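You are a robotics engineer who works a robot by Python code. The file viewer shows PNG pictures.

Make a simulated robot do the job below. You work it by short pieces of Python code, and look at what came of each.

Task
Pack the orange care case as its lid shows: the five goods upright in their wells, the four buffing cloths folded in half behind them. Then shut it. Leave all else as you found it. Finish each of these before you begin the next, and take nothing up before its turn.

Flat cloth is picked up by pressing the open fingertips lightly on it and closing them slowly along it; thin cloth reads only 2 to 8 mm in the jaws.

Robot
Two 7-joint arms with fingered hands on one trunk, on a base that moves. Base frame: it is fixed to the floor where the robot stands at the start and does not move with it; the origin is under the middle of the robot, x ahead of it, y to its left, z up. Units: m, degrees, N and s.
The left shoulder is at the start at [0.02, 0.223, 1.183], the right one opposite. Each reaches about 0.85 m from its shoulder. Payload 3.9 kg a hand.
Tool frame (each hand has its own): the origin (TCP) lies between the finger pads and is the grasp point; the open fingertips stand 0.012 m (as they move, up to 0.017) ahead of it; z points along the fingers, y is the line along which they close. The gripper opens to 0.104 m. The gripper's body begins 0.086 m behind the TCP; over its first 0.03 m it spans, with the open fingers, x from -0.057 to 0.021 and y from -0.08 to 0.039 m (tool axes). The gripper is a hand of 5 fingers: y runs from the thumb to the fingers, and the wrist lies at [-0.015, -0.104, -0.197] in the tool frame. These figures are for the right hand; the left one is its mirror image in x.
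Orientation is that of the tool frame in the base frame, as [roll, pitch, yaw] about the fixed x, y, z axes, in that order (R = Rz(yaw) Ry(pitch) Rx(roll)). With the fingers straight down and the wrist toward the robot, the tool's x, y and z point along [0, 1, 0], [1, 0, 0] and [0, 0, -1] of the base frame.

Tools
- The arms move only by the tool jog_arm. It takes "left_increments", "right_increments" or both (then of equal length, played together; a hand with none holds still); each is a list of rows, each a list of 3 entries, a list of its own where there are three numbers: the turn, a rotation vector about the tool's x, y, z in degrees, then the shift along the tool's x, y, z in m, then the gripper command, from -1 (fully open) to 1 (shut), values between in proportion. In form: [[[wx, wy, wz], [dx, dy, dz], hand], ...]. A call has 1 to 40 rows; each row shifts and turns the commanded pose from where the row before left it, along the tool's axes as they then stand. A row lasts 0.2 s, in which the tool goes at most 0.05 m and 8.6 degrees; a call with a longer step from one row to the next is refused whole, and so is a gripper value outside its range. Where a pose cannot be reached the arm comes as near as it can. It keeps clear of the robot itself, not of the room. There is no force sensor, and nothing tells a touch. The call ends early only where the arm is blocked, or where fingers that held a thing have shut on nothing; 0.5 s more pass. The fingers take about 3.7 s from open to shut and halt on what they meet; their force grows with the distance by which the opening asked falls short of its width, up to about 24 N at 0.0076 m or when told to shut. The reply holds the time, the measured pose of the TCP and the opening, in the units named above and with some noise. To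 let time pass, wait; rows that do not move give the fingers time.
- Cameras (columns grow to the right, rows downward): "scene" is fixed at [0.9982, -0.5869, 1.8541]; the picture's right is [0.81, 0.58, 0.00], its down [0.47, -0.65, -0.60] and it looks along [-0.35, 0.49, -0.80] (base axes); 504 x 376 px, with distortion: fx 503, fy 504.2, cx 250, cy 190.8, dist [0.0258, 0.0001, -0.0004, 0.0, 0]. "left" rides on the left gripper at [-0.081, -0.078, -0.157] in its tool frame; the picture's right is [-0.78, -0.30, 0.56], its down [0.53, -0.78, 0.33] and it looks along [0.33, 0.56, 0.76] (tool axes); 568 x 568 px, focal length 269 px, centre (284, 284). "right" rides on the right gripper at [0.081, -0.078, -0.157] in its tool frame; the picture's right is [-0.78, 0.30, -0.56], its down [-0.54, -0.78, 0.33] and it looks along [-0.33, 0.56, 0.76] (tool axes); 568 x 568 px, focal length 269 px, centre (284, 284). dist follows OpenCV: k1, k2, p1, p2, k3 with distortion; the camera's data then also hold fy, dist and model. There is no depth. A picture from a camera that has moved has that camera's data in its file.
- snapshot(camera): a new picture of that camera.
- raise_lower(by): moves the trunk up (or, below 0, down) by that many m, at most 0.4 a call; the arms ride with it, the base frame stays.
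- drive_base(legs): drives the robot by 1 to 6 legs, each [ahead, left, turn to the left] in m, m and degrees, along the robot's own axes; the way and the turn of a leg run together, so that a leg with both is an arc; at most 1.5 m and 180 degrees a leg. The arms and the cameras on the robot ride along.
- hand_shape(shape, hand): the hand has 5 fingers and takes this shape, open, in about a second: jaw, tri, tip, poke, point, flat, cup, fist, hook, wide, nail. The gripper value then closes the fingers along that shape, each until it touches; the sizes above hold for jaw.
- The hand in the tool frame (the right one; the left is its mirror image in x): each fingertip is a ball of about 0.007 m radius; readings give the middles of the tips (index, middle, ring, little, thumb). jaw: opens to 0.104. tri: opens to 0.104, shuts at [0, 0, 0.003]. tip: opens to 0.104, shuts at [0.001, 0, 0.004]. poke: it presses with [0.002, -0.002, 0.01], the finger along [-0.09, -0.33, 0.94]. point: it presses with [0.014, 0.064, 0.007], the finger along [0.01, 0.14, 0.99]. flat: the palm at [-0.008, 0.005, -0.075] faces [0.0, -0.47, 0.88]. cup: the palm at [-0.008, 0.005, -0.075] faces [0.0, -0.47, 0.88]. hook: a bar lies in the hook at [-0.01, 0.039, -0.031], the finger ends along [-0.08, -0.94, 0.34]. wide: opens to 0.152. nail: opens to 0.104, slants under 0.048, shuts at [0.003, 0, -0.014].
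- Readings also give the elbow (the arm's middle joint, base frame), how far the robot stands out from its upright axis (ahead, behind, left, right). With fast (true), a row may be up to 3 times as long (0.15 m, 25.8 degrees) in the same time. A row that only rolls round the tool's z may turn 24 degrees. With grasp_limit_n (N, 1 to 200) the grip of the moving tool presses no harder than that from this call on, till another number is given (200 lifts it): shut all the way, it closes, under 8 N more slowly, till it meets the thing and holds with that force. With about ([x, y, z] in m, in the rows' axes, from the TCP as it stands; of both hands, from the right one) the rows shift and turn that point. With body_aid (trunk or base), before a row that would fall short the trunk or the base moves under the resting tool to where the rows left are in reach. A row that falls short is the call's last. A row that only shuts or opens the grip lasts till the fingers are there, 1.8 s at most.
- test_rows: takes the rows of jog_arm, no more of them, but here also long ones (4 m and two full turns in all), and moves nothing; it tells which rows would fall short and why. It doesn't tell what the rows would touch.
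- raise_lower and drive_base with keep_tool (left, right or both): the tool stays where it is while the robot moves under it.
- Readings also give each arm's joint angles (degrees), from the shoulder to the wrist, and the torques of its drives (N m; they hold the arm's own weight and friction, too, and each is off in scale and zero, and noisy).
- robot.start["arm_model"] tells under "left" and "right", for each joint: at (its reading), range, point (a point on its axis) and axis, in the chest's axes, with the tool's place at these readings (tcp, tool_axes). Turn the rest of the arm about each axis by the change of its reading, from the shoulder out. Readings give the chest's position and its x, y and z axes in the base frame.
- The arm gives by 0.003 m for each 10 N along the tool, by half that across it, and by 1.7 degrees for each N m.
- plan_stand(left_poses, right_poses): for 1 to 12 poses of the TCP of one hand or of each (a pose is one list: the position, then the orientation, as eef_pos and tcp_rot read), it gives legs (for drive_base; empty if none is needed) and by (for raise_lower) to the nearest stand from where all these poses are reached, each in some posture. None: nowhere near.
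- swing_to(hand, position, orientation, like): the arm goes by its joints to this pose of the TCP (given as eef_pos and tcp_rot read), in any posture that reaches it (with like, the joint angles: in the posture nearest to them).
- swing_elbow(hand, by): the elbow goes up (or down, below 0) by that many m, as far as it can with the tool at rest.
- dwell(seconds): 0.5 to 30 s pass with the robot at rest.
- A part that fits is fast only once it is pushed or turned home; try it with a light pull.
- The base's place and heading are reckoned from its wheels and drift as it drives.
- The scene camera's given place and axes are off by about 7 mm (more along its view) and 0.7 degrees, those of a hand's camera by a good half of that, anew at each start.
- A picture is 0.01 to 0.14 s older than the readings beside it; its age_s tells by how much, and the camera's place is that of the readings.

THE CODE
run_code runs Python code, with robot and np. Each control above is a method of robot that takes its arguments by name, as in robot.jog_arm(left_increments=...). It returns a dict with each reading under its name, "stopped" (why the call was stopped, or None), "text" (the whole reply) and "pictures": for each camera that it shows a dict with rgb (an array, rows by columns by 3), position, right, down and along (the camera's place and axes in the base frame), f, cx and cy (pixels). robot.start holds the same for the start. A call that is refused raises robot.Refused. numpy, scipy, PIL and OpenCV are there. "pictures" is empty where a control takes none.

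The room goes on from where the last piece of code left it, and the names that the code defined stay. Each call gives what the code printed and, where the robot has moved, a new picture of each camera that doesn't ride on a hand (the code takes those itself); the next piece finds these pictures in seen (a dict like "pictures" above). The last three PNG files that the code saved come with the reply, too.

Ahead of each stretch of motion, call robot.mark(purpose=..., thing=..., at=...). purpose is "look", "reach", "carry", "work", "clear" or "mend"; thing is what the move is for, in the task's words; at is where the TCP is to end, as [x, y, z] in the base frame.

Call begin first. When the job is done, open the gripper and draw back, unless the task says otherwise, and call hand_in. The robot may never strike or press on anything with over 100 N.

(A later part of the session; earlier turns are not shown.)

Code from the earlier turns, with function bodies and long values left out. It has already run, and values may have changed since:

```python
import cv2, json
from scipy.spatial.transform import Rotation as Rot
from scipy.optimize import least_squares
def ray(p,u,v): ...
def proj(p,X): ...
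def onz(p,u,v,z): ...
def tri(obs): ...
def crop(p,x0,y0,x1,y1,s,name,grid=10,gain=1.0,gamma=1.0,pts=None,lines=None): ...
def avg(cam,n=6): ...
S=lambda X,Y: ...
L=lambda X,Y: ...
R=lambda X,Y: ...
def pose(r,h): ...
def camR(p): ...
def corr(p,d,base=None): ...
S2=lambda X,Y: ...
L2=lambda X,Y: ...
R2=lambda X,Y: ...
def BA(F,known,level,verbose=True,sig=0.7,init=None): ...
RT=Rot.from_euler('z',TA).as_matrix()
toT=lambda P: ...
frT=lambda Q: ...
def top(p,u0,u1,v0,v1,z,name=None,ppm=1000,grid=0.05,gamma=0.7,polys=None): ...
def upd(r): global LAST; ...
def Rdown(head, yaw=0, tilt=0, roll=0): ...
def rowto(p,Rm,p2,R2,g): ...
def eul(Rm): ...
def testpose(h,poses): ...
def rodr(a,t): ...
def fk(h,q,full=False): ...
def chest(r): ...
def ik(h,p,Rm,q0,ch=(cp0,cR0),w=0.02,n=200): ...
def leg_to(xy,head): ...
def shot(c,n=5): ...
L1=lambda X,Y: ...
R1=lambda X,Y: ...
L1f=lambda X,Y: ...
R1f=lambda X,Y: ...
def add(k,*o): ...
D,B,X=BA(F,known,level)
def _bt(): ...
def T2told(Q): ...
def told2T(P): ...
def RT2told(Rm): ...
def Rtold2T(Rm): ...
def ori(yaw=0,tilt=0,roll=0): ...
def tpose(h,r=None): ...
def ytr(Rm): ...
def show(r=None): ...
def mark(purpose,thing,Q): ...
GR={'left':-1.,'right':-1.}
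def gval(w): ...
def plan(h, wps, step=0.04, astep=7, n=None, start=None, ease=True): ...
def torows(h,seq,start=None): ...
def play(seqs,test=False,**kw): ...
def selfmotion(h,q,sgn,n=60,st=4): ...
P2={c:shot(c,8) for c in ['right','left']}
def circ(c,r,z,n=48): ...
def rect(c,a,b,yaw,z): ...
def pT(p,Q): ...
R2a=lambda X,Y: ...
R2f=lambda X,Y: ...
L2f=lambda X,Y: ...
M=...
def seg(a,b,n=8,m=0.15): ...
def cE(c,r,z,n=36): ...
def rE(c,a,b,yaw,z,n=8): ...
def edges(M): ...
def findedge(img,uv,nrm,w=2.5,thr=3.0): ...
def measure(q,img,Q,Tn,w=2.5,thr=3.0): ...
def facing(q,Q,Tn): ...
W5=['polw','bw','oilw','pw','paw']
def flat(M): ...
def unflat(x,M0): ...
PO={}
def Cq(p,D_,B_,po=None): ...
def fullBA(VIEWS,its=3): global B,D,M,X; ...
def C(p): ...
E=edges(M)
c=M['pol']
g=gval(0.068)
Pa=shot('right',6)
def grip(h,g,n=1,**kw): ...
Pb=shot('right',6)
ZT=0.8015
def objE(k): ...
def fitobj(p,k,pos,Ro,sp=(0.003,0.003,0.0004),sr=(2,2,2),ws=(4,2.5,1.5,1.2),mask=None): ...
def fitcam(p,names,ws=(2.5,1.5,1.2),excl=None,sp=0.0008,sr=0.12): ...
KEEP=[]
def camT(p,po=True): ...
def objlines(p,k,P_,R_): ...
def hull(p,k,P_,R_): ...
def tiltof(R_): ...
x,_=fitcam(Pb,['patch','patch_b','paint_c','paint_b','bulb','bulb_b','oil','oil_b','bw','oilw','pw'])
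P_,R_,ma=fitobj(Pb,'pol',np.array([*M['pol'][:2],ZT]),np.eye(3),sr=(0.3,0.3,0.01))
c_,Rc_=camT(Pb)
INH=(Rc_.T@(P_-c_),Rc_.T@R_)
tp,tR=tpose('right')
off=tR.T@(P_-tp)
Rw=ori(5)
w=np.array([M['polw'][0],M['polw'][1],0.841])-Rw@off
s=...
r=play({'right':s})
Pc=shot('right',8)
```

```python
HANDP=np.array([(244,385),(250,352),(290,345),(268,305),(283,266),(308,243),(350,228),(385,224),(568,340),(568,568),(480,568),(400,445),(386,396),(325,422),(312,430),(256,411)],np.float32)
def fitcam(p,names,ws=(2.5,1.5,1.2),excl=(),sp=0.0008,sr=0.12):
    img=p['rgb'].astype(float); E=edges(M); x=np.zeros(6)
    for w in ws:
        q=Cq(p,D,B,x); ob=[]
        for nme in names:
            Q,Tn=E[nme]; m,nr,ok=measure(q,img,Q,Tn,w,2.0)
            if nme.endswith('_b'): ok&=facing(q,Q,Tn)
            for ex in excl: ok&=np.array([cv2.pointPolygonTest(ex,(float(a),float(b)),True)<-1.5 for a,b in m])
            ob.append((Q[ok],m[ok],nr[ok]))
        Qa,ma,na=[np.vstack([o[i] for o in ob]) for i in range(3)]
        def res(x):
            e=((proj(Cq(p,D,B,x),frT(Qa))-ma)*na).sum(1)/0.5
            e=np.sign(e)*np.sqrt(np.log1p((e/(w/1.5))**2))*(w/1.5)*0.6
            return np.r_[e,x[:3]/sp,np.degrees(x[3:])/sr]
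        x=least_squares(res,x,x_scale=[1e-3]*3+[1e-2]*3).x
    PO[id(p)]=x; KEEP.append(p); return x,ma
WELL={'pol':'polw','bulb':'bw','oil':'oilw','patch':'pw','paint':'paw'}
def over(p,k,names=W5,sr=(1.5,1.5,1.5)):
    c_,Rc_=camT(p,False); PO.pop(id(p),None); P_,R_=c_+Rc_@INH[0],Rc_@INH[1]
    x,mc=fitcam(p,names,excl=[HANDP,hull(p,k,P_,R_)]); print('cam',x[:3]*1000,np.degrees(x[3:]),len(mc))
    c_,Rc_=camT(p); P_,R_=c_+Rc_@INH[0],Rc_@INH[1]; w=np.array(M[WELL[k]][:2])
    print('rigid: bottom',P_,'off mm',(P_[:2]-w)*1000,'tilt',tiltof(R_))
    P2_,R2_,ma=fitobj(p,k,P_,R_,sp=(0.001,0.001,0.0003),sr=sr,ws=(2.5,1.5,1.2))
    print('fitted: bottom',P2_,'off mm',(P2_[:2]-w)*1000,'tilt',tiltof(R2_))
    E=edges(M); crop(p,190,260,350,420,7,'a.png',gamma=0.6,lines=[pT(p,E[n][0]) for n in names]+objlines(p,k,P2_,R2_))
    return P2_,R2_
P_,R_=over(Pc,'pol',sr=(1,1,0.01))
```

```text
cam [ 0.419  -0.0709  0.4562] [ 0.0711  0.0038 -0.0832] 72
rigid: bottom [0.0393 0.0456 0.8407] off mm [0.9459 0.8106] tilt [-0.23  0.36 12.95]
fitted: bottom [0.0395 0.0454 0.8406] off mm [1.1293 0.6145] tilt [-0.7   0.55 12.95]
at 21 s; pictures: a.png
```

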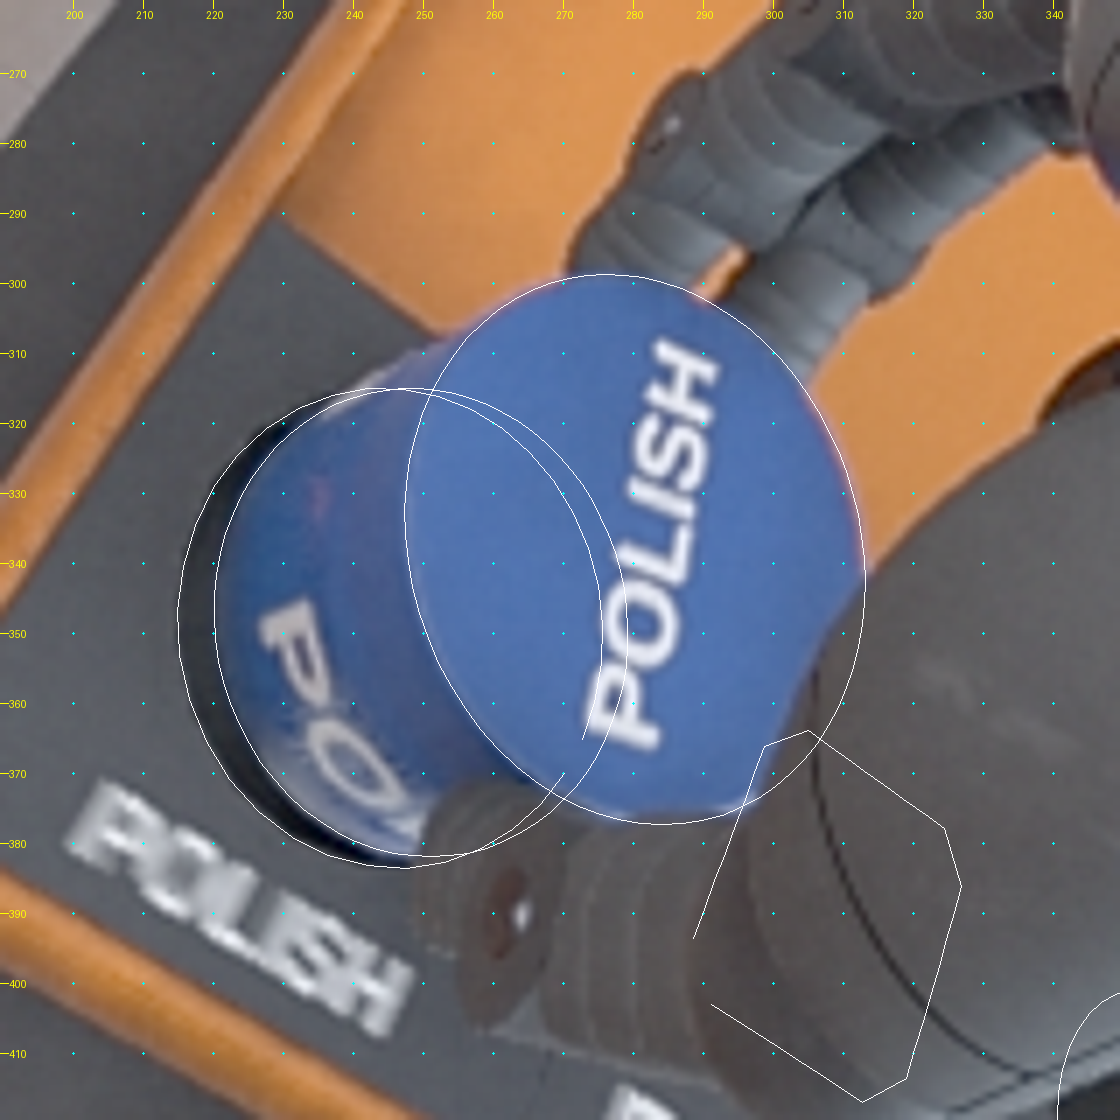

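```python
def rel(h,ds,g=None,dR=None,about=None,**kw):
    # ds: cumulative shifts (table frame) per row; dR: total turn (rotvec, table frame, deg) done in the first row about the point 'about'
    p,Rm=tpose(h); g=GR[h] if g is None else g; R2=Rm; b=np.zeros(3)
    if dR is not None:
        Rd=Rot.from_rotvec(np.radians(dR)).as_matrix(); R2=Rd@Rm; b=(Rd@(p-about)+about)-p
    gs=g if np.ndim(g) else [g]*len(ds)
    return play({h:[(p+b+np.array(d),R2,gi) for d,gi in zip(ds,gs)]},**kw)
def inhand(p,k,P_,R_):
    c_,Rc_=camT(p); return (Rc_.T@(P_-c_),Rc_.T@R_)
d=[-0.001,-0.0007]
mark('carry','polish tin',tpose('right')[0]+[*d,-0.011])
r=rel('right',[[*d,-0.001],[*d,-0.003],[*d,-0.007],[*d,-0.011]]); show(); print(r['right_joint torques'])
Pc=shot('right',8); P_,R_=over(Pc,'pol',sr=(1,1,0.01))
```

```text
left [-0.2007 -0.0798  0.9597] ytr [-34.96   0.2   -0.2 ] gap 0.1036 q [20.1, 52.8, 4.5, 109.9, 71.1, -87.2, -14.8]
right [0.0383 0.0455 0.8678] ytr [ 4.94 -0.3  -0.1 ] gap 0.0434 q [77.6, -5.4, -90.6, 62.0, 42.5, -68.5, 70.2]
t 22.3 stopped None {"right joints allow a turn about the tool's z of": [40.0, -80.0]}
[18.26, -1.47, 6.52, 0.4, -0.83, 0.26, 0.06]
cam [ 0.4682 -0.1407  0.3769] [ 0.0462  0.0182 -0.0448] 44
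rigid: bottom [0.0391 0.0447 0.8296] off mm [ 0.6868 -0.0604] tilt [-0.25  0.39 12.88]
fitted: bottom [0.0387 0.0446 0.8294] off mm [ 0.2922 -0.136 ] tilt [-0.1   0.41 12.88]
at 22 s; pictures: scene, a.png
```

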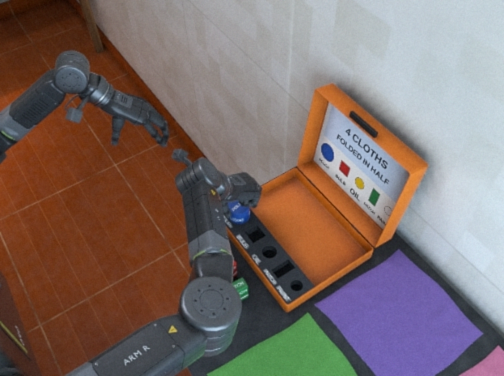

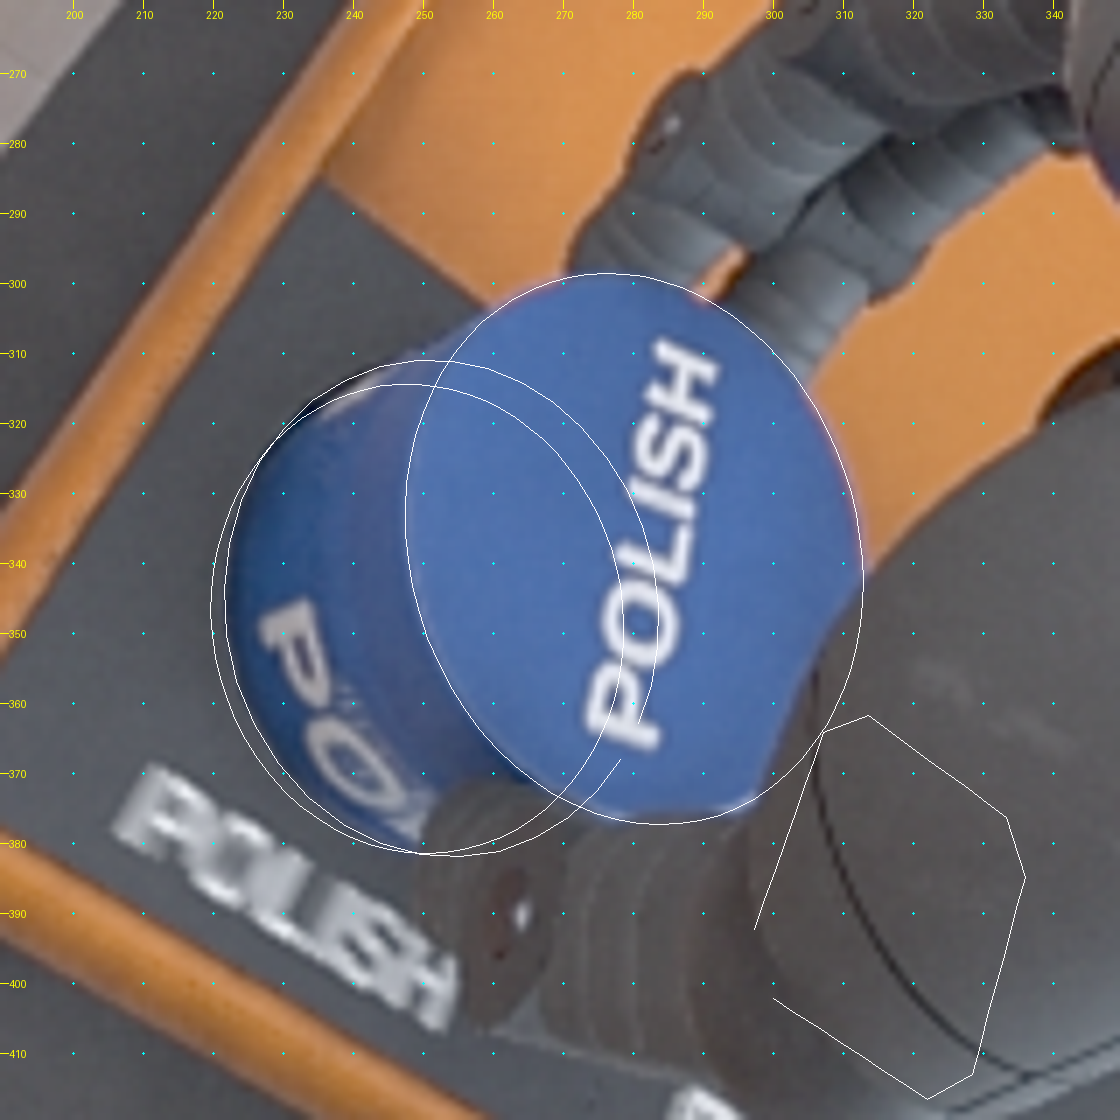

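```python
z0=tpose('right')[0][2]
r=rel('right',[[-0.0003,0,-0.005],[-0.0003,0,-0.010],[-0.0003,0,-0.0135]]); show(); print(r['right_joint torques'], 'went',tpose('right')[0][2]-z0)
Pc=shot('right',8); P_,R_=over(Pc,'pol',sr=(1,1,0.01))
```

```text
left [-0.2007 -0.0801  0.9597] ytr [-34.96   0.2   -0.2 ] gap 0.1036 q [20.1, 52.8, 4.5, 109.9, 71.1, -87.2, -14.8]
right [0.0379 0.0458 0.8547] ytr [ 4.94 -0.2  -0.1 ] gap 0.0434 q [76.3, -5.8, -91.0, 60.6, 41.5, -67.2, 70.2]
t 23.3 stopped None {"right joints allow a turn about the tool's z of": [40.0, -80.0]}
[17.99, -0.88, 6.15, 0.54, -0.73, 0.15, 0.09] went -0.0131
cam [ 0.2958 -0.5065  0.4666] [ 0.0792 -0.004  -0.0459] 41
rigid: bottom [0.0381 0.0452 0.8164] off mm [-0.2766  0.4701] tilt [-0.21  0.32 12.93]
fitted: bottom [0.0376 0.0448 0.8163] off mm [-0.8033  0.0447] tilt [ 0.23  0.73 12.93]
at 23 s; pictures: scene, a.png
```

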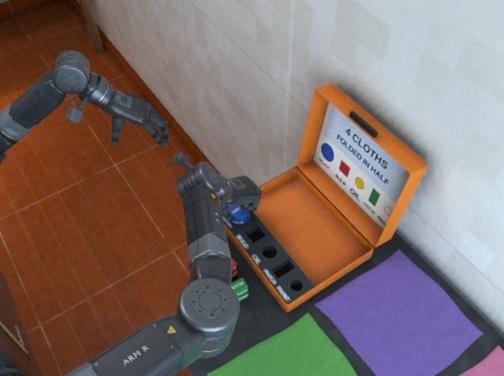

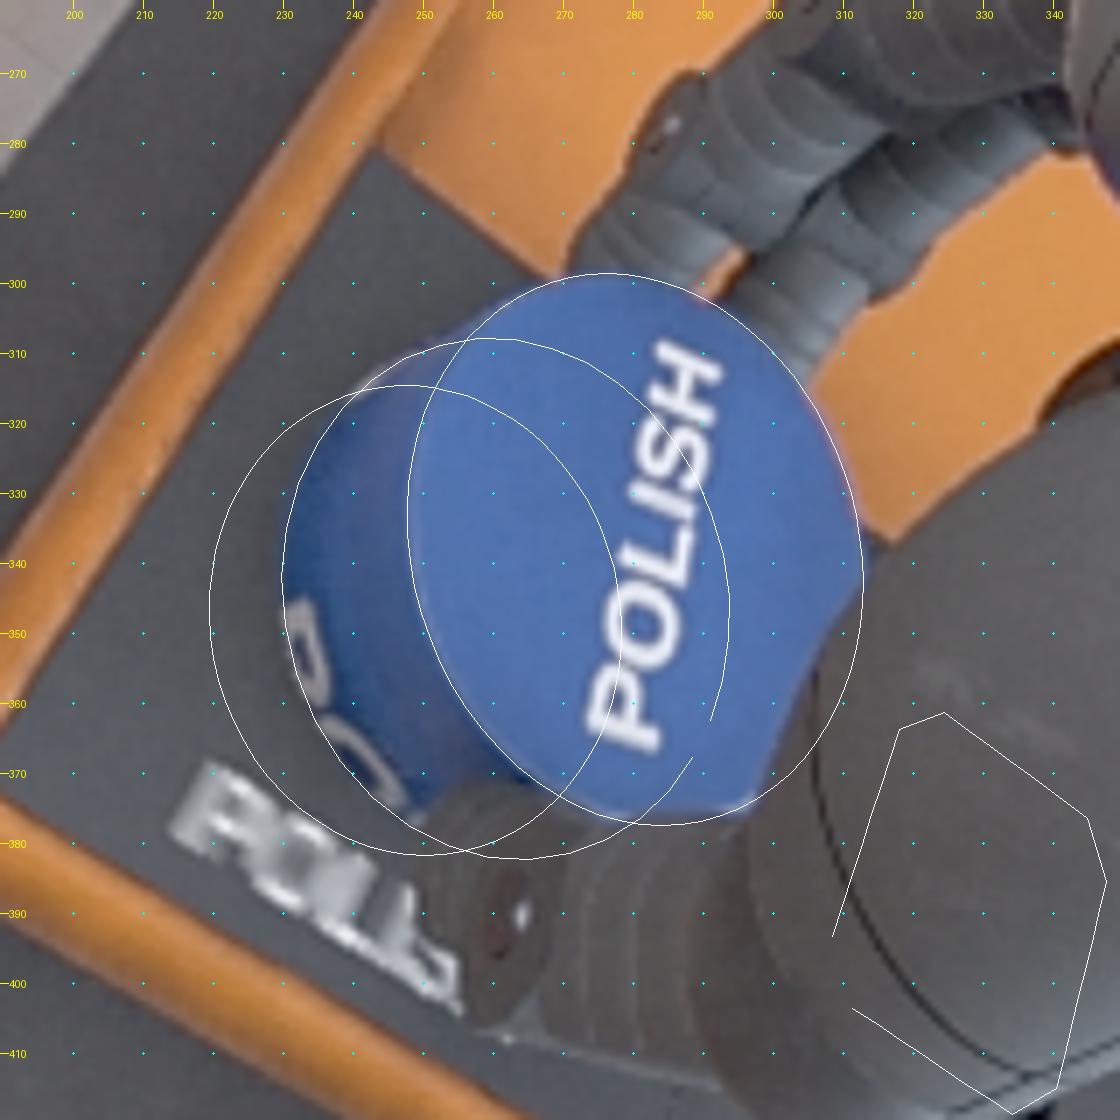

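```python
def goto_next(k,yaw,zg,gap,gap_rel,name,zc=0.897):
    tp,tR=tpose('right'); c=M[k]; g0=gval(gap_rel); g=gval(gap)
    mark('clear','goods in their wells',tp+[0,0,0.03])
    grip('right',g0)
    a=np.array([tp[0],tp[1],zc]); b=np.array([c[0],c[1],zc]); dirn=(b-a)/np.linalg.norm(b-a)
    s=plan('right',[(a-[0,0,0.008],tR,g0),(a+0.025*dirn+[0,0,0.012],tR,g0),(b-0.025*dirn+[0,0,0.002],ori(yaw),g),(b-[0,0,0.02],ori(yaw),g),([c[0],c[1],zg],ori(yaw),g)],step=0.028)
    t=play({'right':s},test=True); assert 'every row' in t,t
    mark('reach',name,s[-1][0]); r=play({'right':s}); show(); print(r['right_fingertips'])
    p=shot('right',6); E=edges(M)
    crop(p,110,130,400,450,4,'a.png',gamma=0.7,lines=[pT(p,E[n][0]) for n in W5+[k,k+'_b']]); return p
Pa=goto_next('bulb',M['bulb'][4],0.847,0.052,0.066,'bulb box')
```

```text
left [-0.2007 -0.08    0.9597] ytr [-34.96   0.2   -0.2 ] gap 0.1036 q [20.1, 52.8, 4.5, 109.8, 71.1, -87.1, -15.0]
right [ 0.1417 -0.0595  0.8461] ytr [11.94  0.1   0.1 ] gap 0.0511 q [74.1, 20.0, -94.8, 102.9, 34.6, -73.4, 79.0]
t 27.7 stopped None {"right joints allow a turn about the tool's z of": [120.0, -200.0]}
[[0.009, 0.0325, 0.0039], [-0.0089, 0.0334, 0.0036], [-0.0252, -0.0065, -0.0553], [-0.0365, -0.0078, -0.0622], [-0.0002, -0.033, 0.0027]]
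at 28 s; pictures: scene, a.png
```

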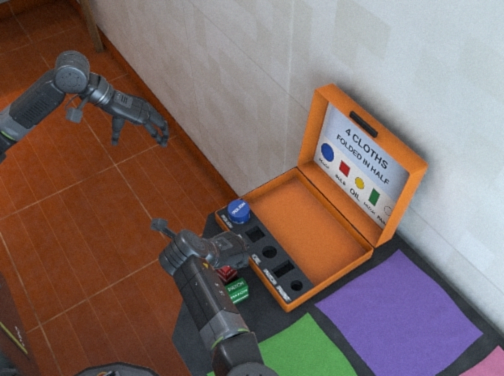

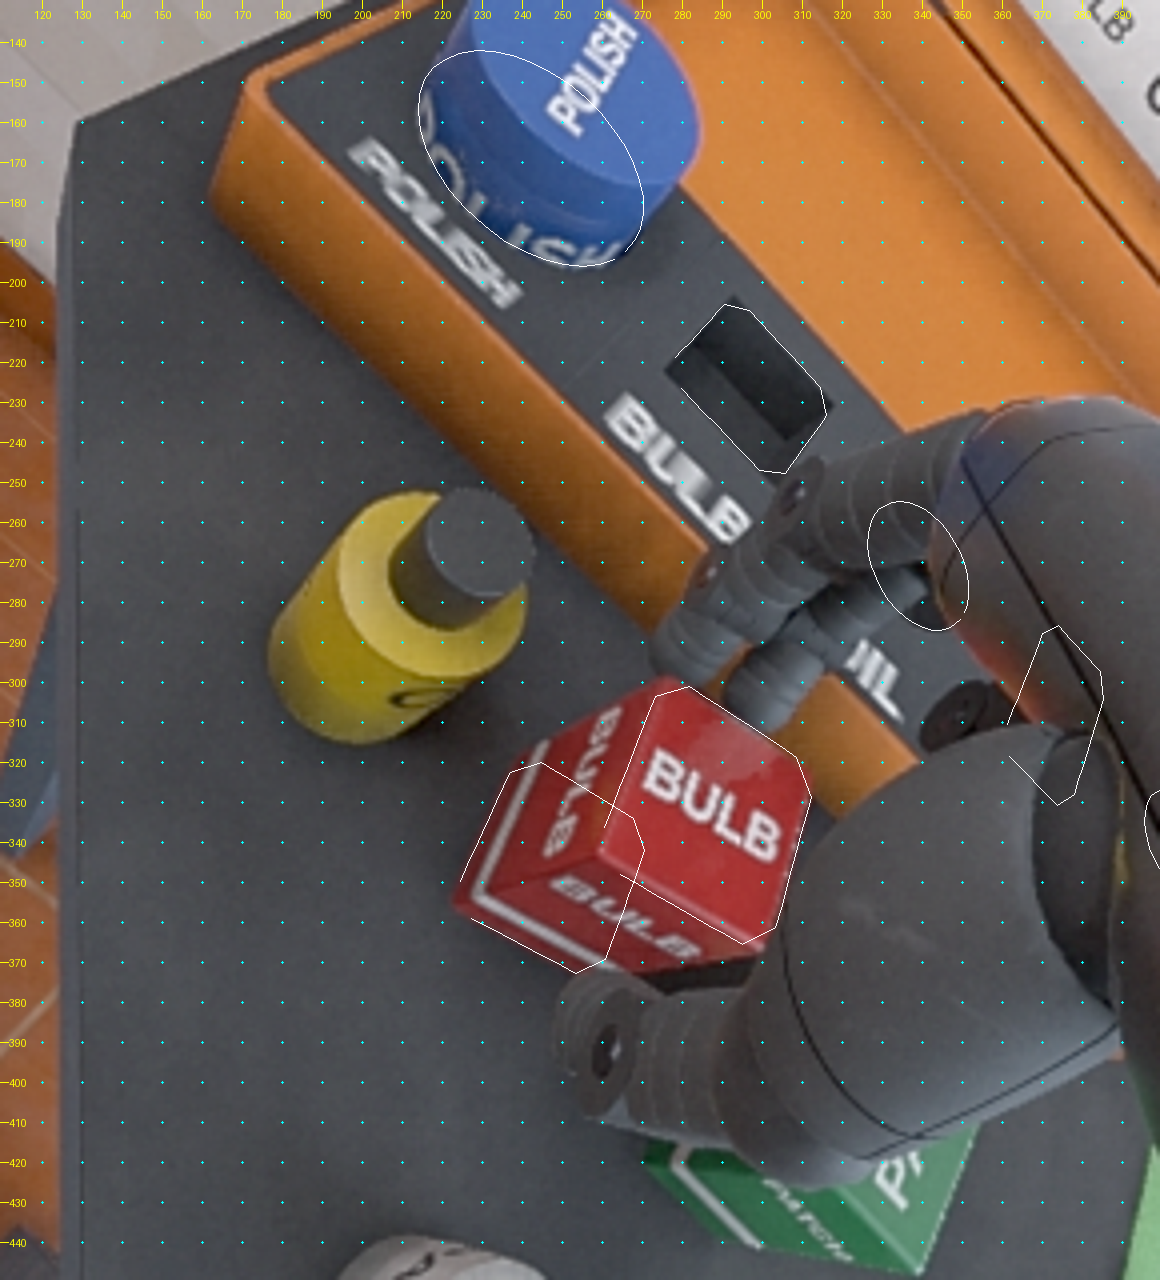

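```python
def take(k,names,force,yaw0=0):
    global INH
    r=grip('right',1,grasp_limit_n=force); show(); print(r['right_fingertips'])
    p=shot('right',8)
    R0=Rot.from_euler('z',yaw0,degrees=True).as_matrix(); P0_=np.array([*M[k][:2],ZT])
    x,_=fitcam(p,names,excl=[HANDP,hull(p,k,P0_,R0)]); print(x[:3]*1000,np.degrees(x[3:]))
    P_,R_,ma=fitobj(p,k,P0_,R0,sr=(1.5,1.5,3 if k in('bulb','patch') else 0.01)); print('moved mm',(P_-P0_)*1000,tiltof(R_))
    INH=inhand(p,k,P_,R_); E=edges(M)
    crop(p,190,260,350,420,7,'a.png',gamma=0.6,lines=objlines(p,k,P_,R_))
    return p,P_,R_
Pb,P_,R_=take('bulb',['bw','oil','oil_b','oil_c','patch','patch_b','paint_c','paint_b'],6,M['bulb'][4])
```

```text
left [-0.2007 -0.0799  0.9597] ytr [-34.96   0.2   -0.2 ] gap 0.1036 q [20.1, 52.8, 4.5, 109.8, 71.1, -87.1, -15.0]
right [ 0.1416 -0.0597  0.8464] ytr [11.94  0.1   0.1 ] gap 0.0294 q [74.1, 19.9, -94.7, 102.9, 34.6, -73.4, 79.0]
t 29.5 stopped None {"right joints allow a turn about the tool's z of": [120.0, -200.0]}
[[0.0087, 0.0201, 0.0042], [-0.0071, 0.021, 0.0035], [-0.0253, -0.0069, -0.0593], [-0.0353, -0.0073, -0.066], [0.0006, -0.0255, 0.0034]]
[ 0.0865  0.0508 -0.5885] [ 0.0615  0.0662 -0.0646]
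moved mm [-0.3718  0.7809 -0.1364] [ 1.75 -2.09 14.84]
at 29 s; pictures: scene, a.png
```

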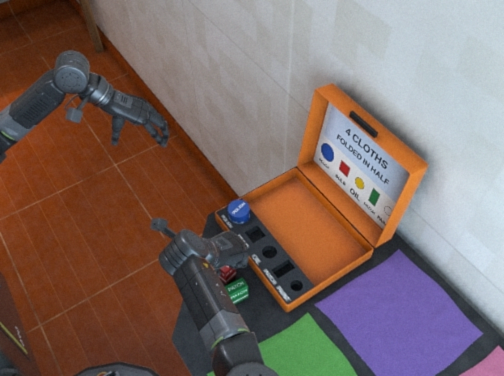

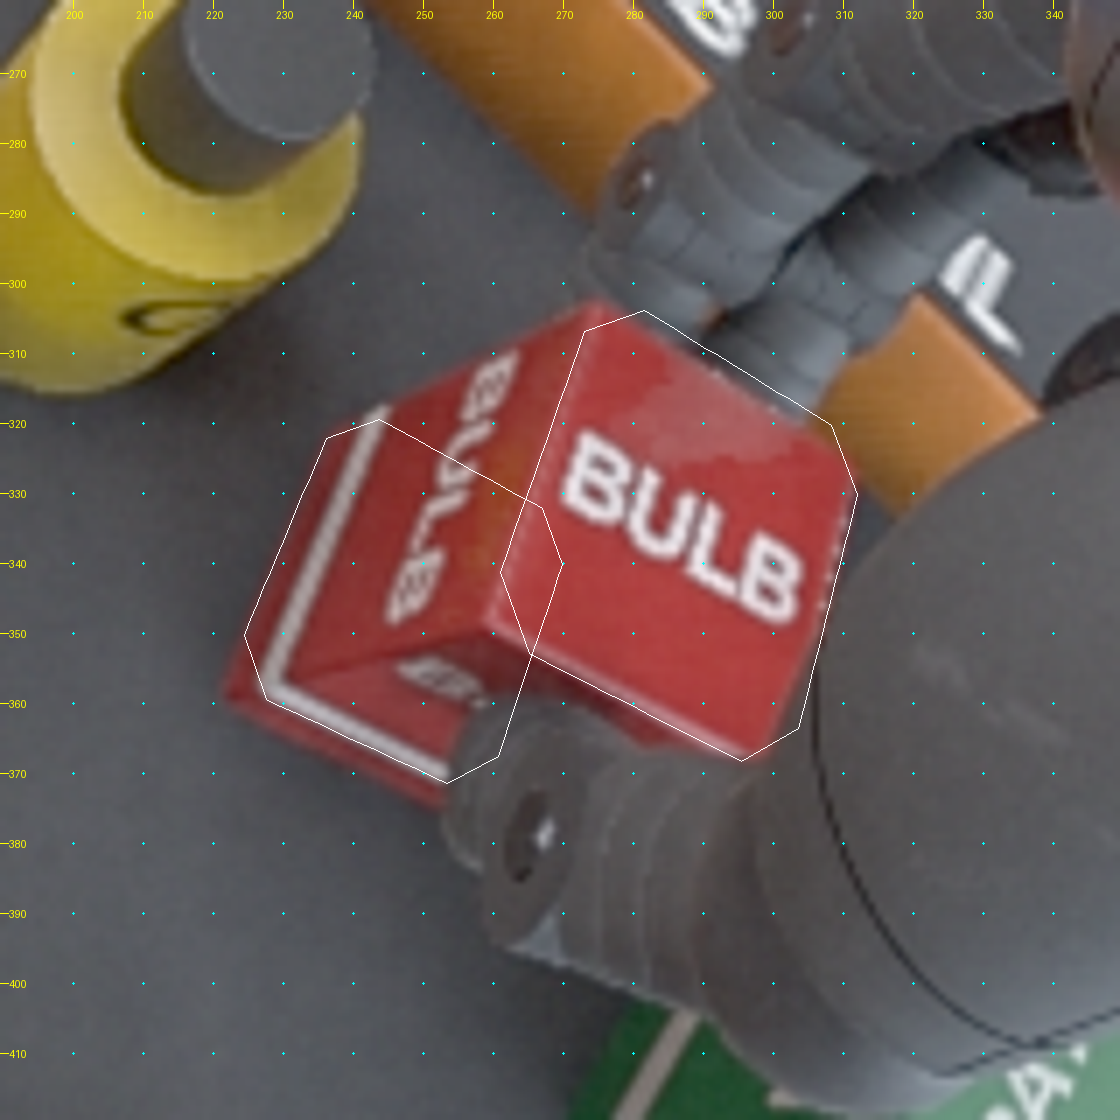

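```python
def objlines(p,k,P_,R_):
    if k in('bulb','patch'):
        m=M[k]; return [pT(p,rect((0,0),m[2],m[3],0,z)@R_.T+P_) for z in (0,m[5]-ZT)]
    return [pT(p,np.vstack([Q,Q[:1]])@R_.T+P_) for n,(Q,Tn) in objE(k).items()]
R0=Rot.from_euler('z',11.9,degrees=True).as_matrix(); P0_=np.array([*M['bulb'][:2],ZT])
Pq,Rq,_=fitobj(Pa if False else Pb,'bulb',P0_+R0@[0,-0.0027,0],R0,sp=(0.002,0.002,0.0003),sr=(1,1,2),ws=(1.8,1.3,1.1)); print((Pq-P0_)*1000,tiltof(Rq))
crop(Pb,190,260,350,420,7,'a.png',gamma=0.6,lines=objlines(Pb,'bulb',Pq,Rq))
fitcam(Pa,['bw','oil','oil_b','oil_c','patch','patch_b','paint_c','paint_b'],excl=[HANDP])
Pz,Rz_,_=fitobj(Pa,'bulb',P0_,R0,sp=(0.002,0.002,0.0003),sr=(1,1,2),ws=(1.8,1.3,1.1)); print((Pz-P0_)*1000,tiltof(Rz_))
crop(Pa,190,260,350,420,7,'b.png',gamma=0.6,lines=objlines(Pa,'bulb',Pz,Rz_))
```

```text
[ 0.3862 -2.1378 -0.0907] [ 1.04  0.44 13.6 ]
[ 0.0882 -0.0455 -0.2336] [ 0.35  0.48 11.99]
at 29 s; pictures: a.png, b.png
```

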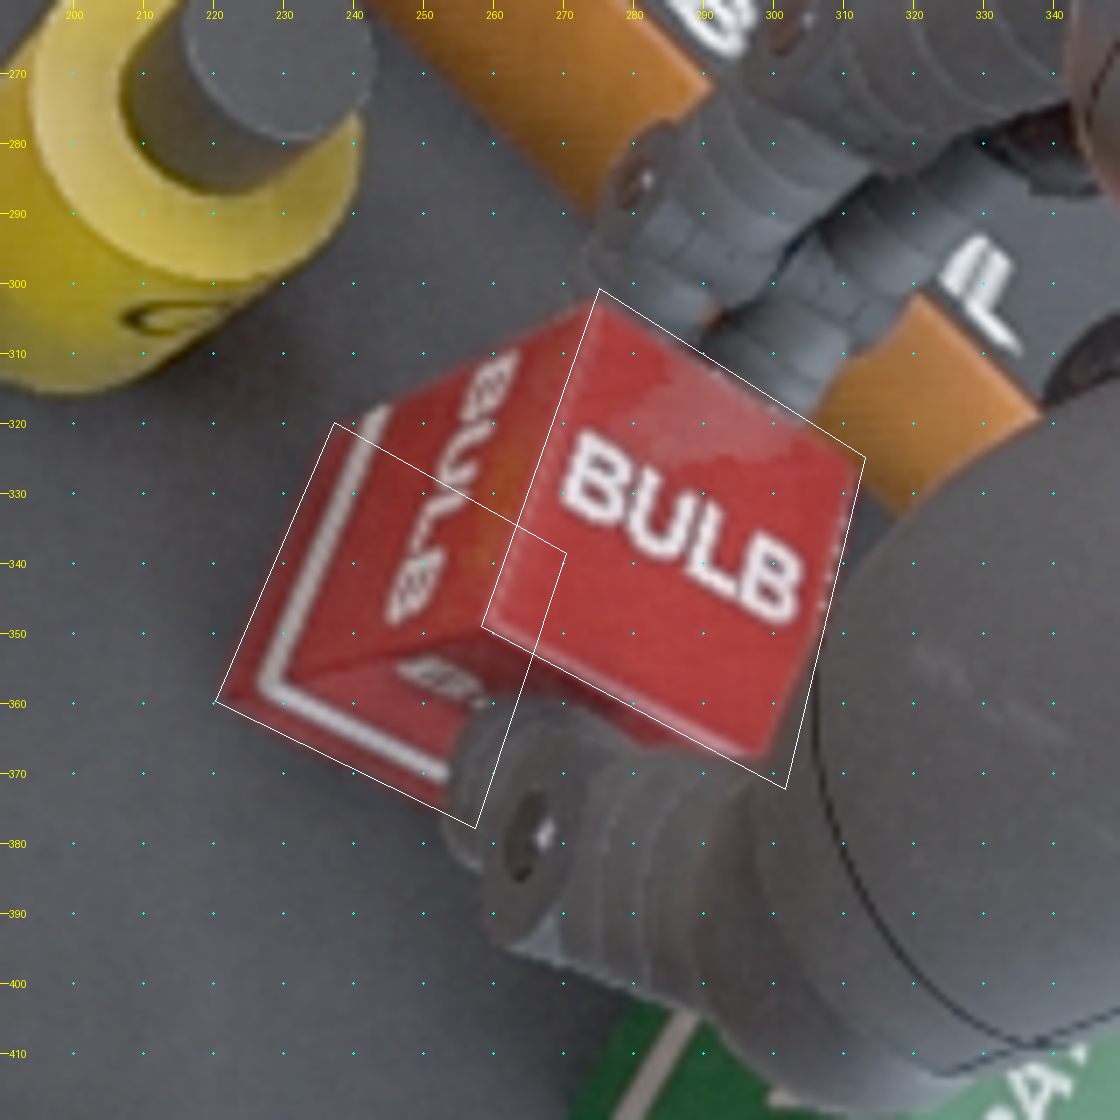

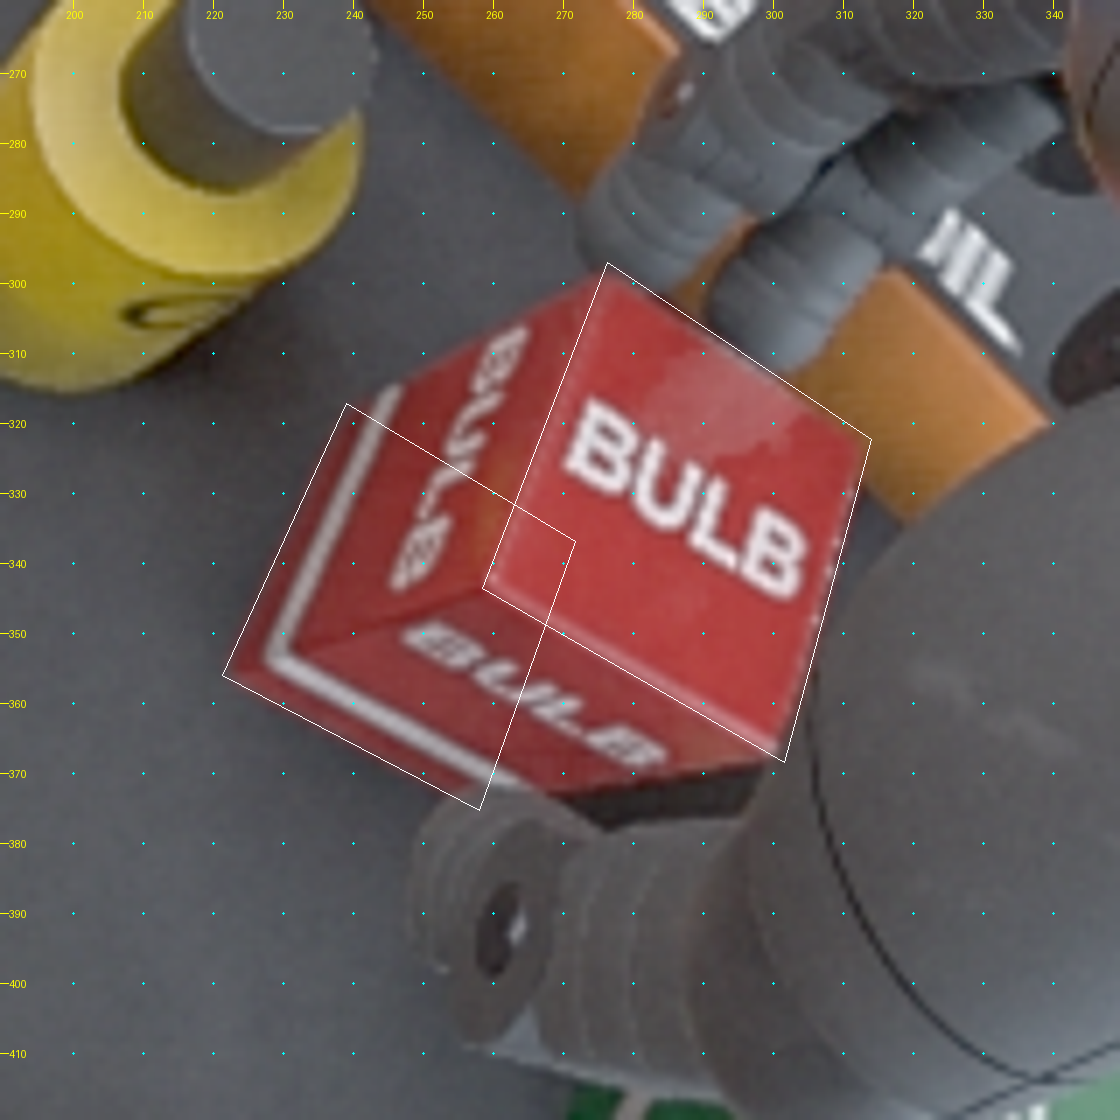

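```python
def carry(k,P_,R_,name,lift=0.052,yawto=0.,handyaw=None,zb=0.8405,bias=(-0.0006,-0.0006)):
    tp,tR=tpose('right'); off=tR.T@(P_-tp); print('in tool',off)
    yaw=tiltof(R_)[2]
    Rw=Rot.from_euler('z',yawto-yaw,degrees=True).as_matrix()@tR if handyaw is None else ori(handyaw)
    w=np.array([M[WELL[k]][0]+bias[0],M[WELL[k]][1]+bias[1],zb])-Rw@off
    a=tp+[0,0,lift]; dirn=(w-a)*[1,1,0]; dirn/=np.linalg.norm(dirn); top_=max(a[2]+0.008,w[2]+0.016)
    s=plan('right',[(a-[0,0,0.012],tR,1),([*(a+0.018*dirn)[:2],top_],tR,1),([*(w-0.018*dirn)[:2],top_],Rw,1),(w+[0,0,0.007],Rw,1),(w,Rw,1)],step=0.025)
    t=play({'right':s},test=True); assert 'every row' in t,t
    mark('carry',name,w); r=play({'right':s}); show()
Rq=Rot.from_euler('z',13.6,degrees=True).as_matrix()
Pq,Rq,_=fitobj(Pb,'bulb',Pq,Rq,sp=(0.002,0.002,0.0003),sr=(0.3,0.3,2),ws=(1.3,1.1)); print(Pq,tiltof(Rq))
INH=inhand(Pb,'bulb',Pq,Rq)
carry('bulb',Pq,Rq,'bulb box')
def over(p,k,names=W5,sr=(1.,1.,1.),ws=(1.8,1.3,1.1)):
    c_,Rc_=camT(p,False); PO.pop(id(p),None); P_,R_=c_+Rc_@INH[0],Rc_@INH[1]
    x,mc=fitcam(p,names,excl=[HANDP,hull(p,k,P_,R_)]); print('cam',x[:3]*1000,np.degrees(x[3:]),len(mc))
    c_,Rc_=camT(p); P_,R_=c_+Rc_@INH[0],Rc_@INH[1]; w=np.array(M[WELL[k]][:2])
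    print('rigid: bottom',P_,'off mm',(P_[:2]-w)*1000,'tilt',tiltof(R_))
    P2_,R2_,ma=fitobj(p,k,P_,R_,sp=(0.001,0.001,0.0003),sr=sr,ws=ws)
    print('fitted: bottom',P2_,'off mm',(P2_[:2]-w)*1000,'tilt',tiltof(R2_))
    wl=[circ(M[n],M[n][2],M['zf']) if len(M[n])==3 else rect(M[n],M[n][2],M[n][3],M['cyaw'],M['zf']) for n in W5]
    crop(p,190,260,350,420,7,'a.png',gamma=0.6,lines=[pT(p,l) for l in wl]+objlines(p,k,P2_,R2_))
    crop(p,190,260,350,420,7,'b.png',gamma=0.5,grid=0)
    return P2_,R2_
Pc=shot('right',8); P_,R_=over(Pc,'bulb',names=['bw','oilw','pw','paw'])
```

```text
[ 0.1422 -0.0612  0.8015] [ 0.14  0.14 13.67]
in tool [-0.0004 -0.0016  0.0449]
left [-0.2006 -0.08    0.96  ] ytr [-34.96   0.2   -0.2 ] gap 0.1036 q [20.2, 52.8, 4.6, 109.9, 71.2, -87.2, -14.8]
right [0.1057 0.0461 0.8854] ytr [-1.86  0.2  -0.1 ] gap 0.029 q [79.3, 5.0, -89.9, 74.2, 42.0, -74.6, 76.5]
t 31.8 stopped None {"right joints allow a turn about the tool's z of": [60.0, -100.0]}
cam [ 0.3743 -0.1242  0.5644] [ 0.0574 -0.0036 -0.0282] 56
rigid: bottom [0.1065 0.0453 0.8397] off mm [-0.1862  0.4114] tilt [ 0.    0.04 -0.16]
fitted: bottom [0.1068 0.0449 0.8397] off mm [0.1684 0.0481] tilt [0.07 0.59 0.48]
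at 32 s; pictures: scene, a.png, b.png
```

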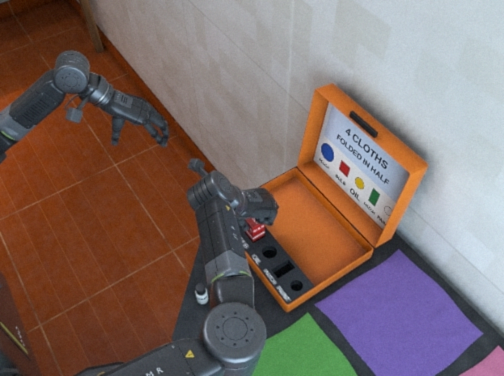

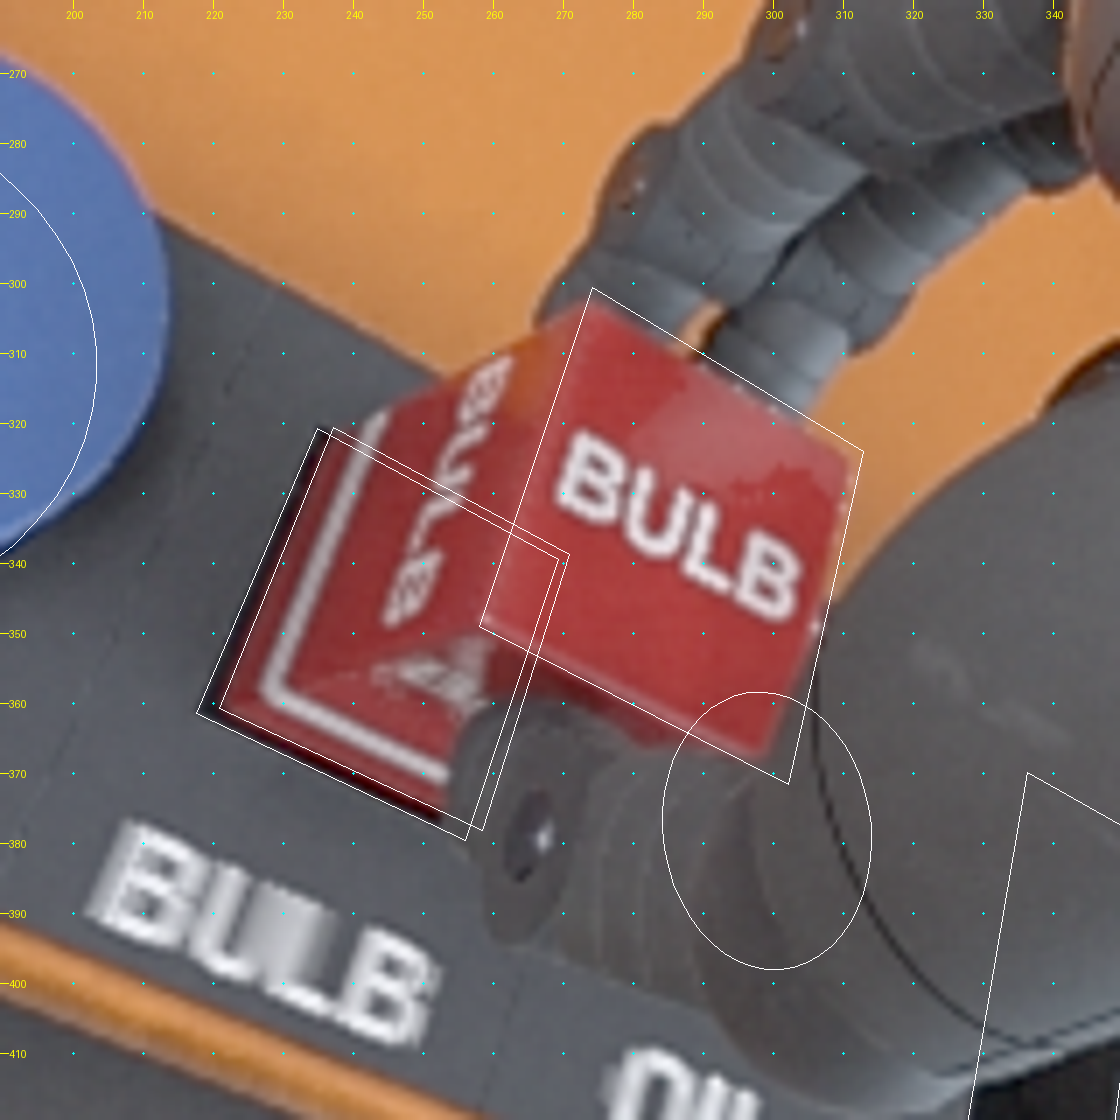

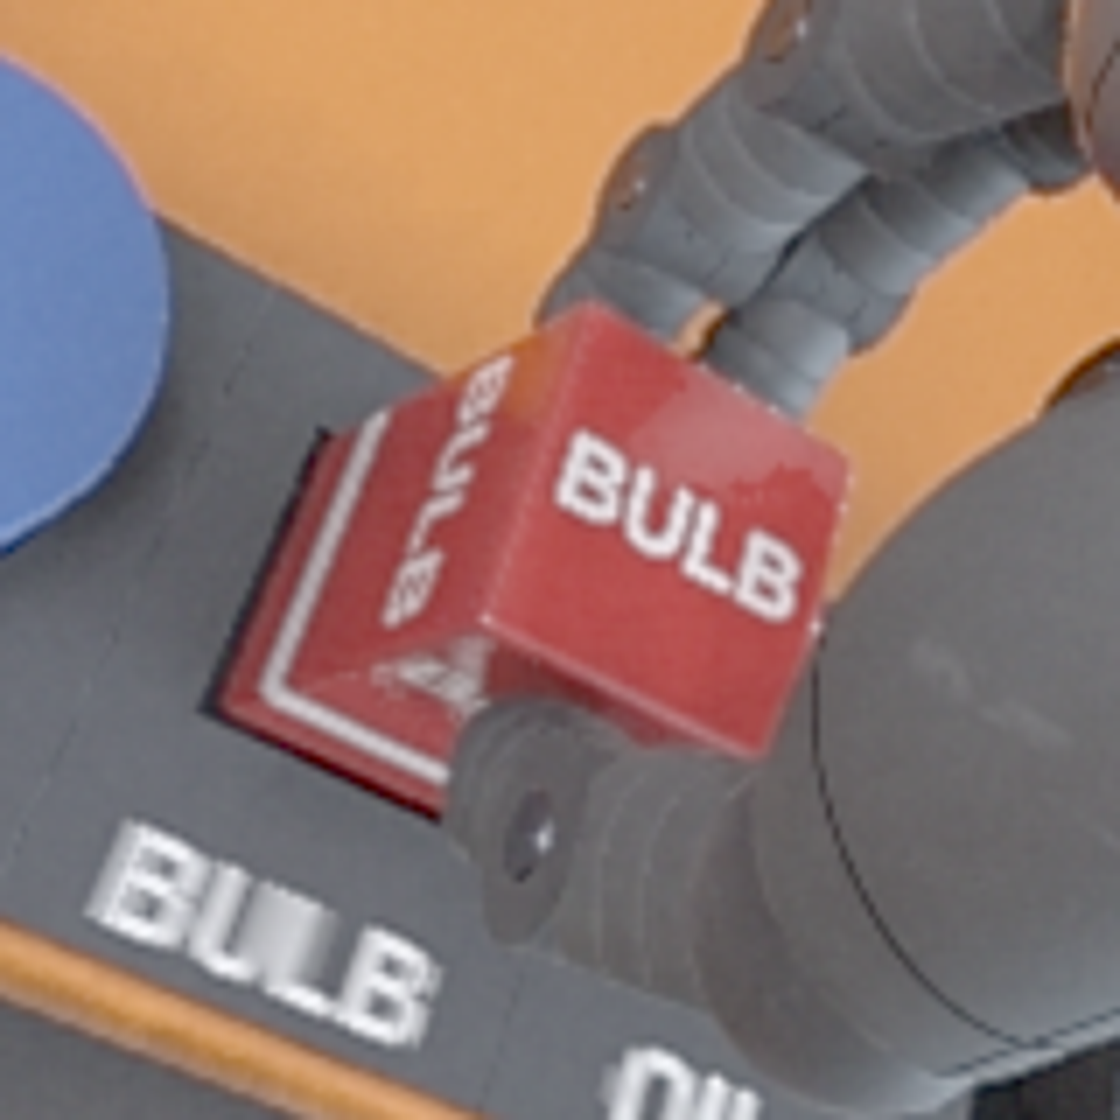

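```python
mark('carry','bulb box',tpose('right')[0]+[0,0,-0.0232])
r=rel('right',[[0,0,-0.003],[0,0,-0.006],[0,0,-0.009]]); show(); print(r['right_joint torques'])
Pc=shot('right',6); P_,R_=over(Pc,'bulb',names=['bw','oilw','pw','paw'])
```

```text
left [-0.2007 -0.0798  0.9597] ytr [-34.96   0.2   -0.2 ] gap 0.1036 q [20.2, 52.8, 4.5, 109.9, 71.2, -87.2, -14.8]
right [0.1056 0.0459 0.8762] ytr [-1.86  0.1  -0.1 ] gap 0.029 q [78.4, 4.8, -90.2, 73.7, 41.2, -73.9, 76.7]
t 32.7 stopped None {"right joints allow a turn about the tool's z of": [60.0, -100.0]}
[17.79, -0.9, 6.84, 0.45, -0.82, 0.16, 0.06]
cam [ 0.6851 -0.3344  0.1371] [ 0.0397  0.0615 -0.036 ] 42
rigid: bottom [0.1065 0.0452 0.8311] off mm [-0.1268  0.3282] tilt [-0.04  0.05 -0.18]
fitted: bottom [0.1076 0.0453 0.8311] off mm [0.9422 0.4896] tilt [-0.73  0.15  0.15]
at 33 s; pictures: scene, a.png, b.png
```

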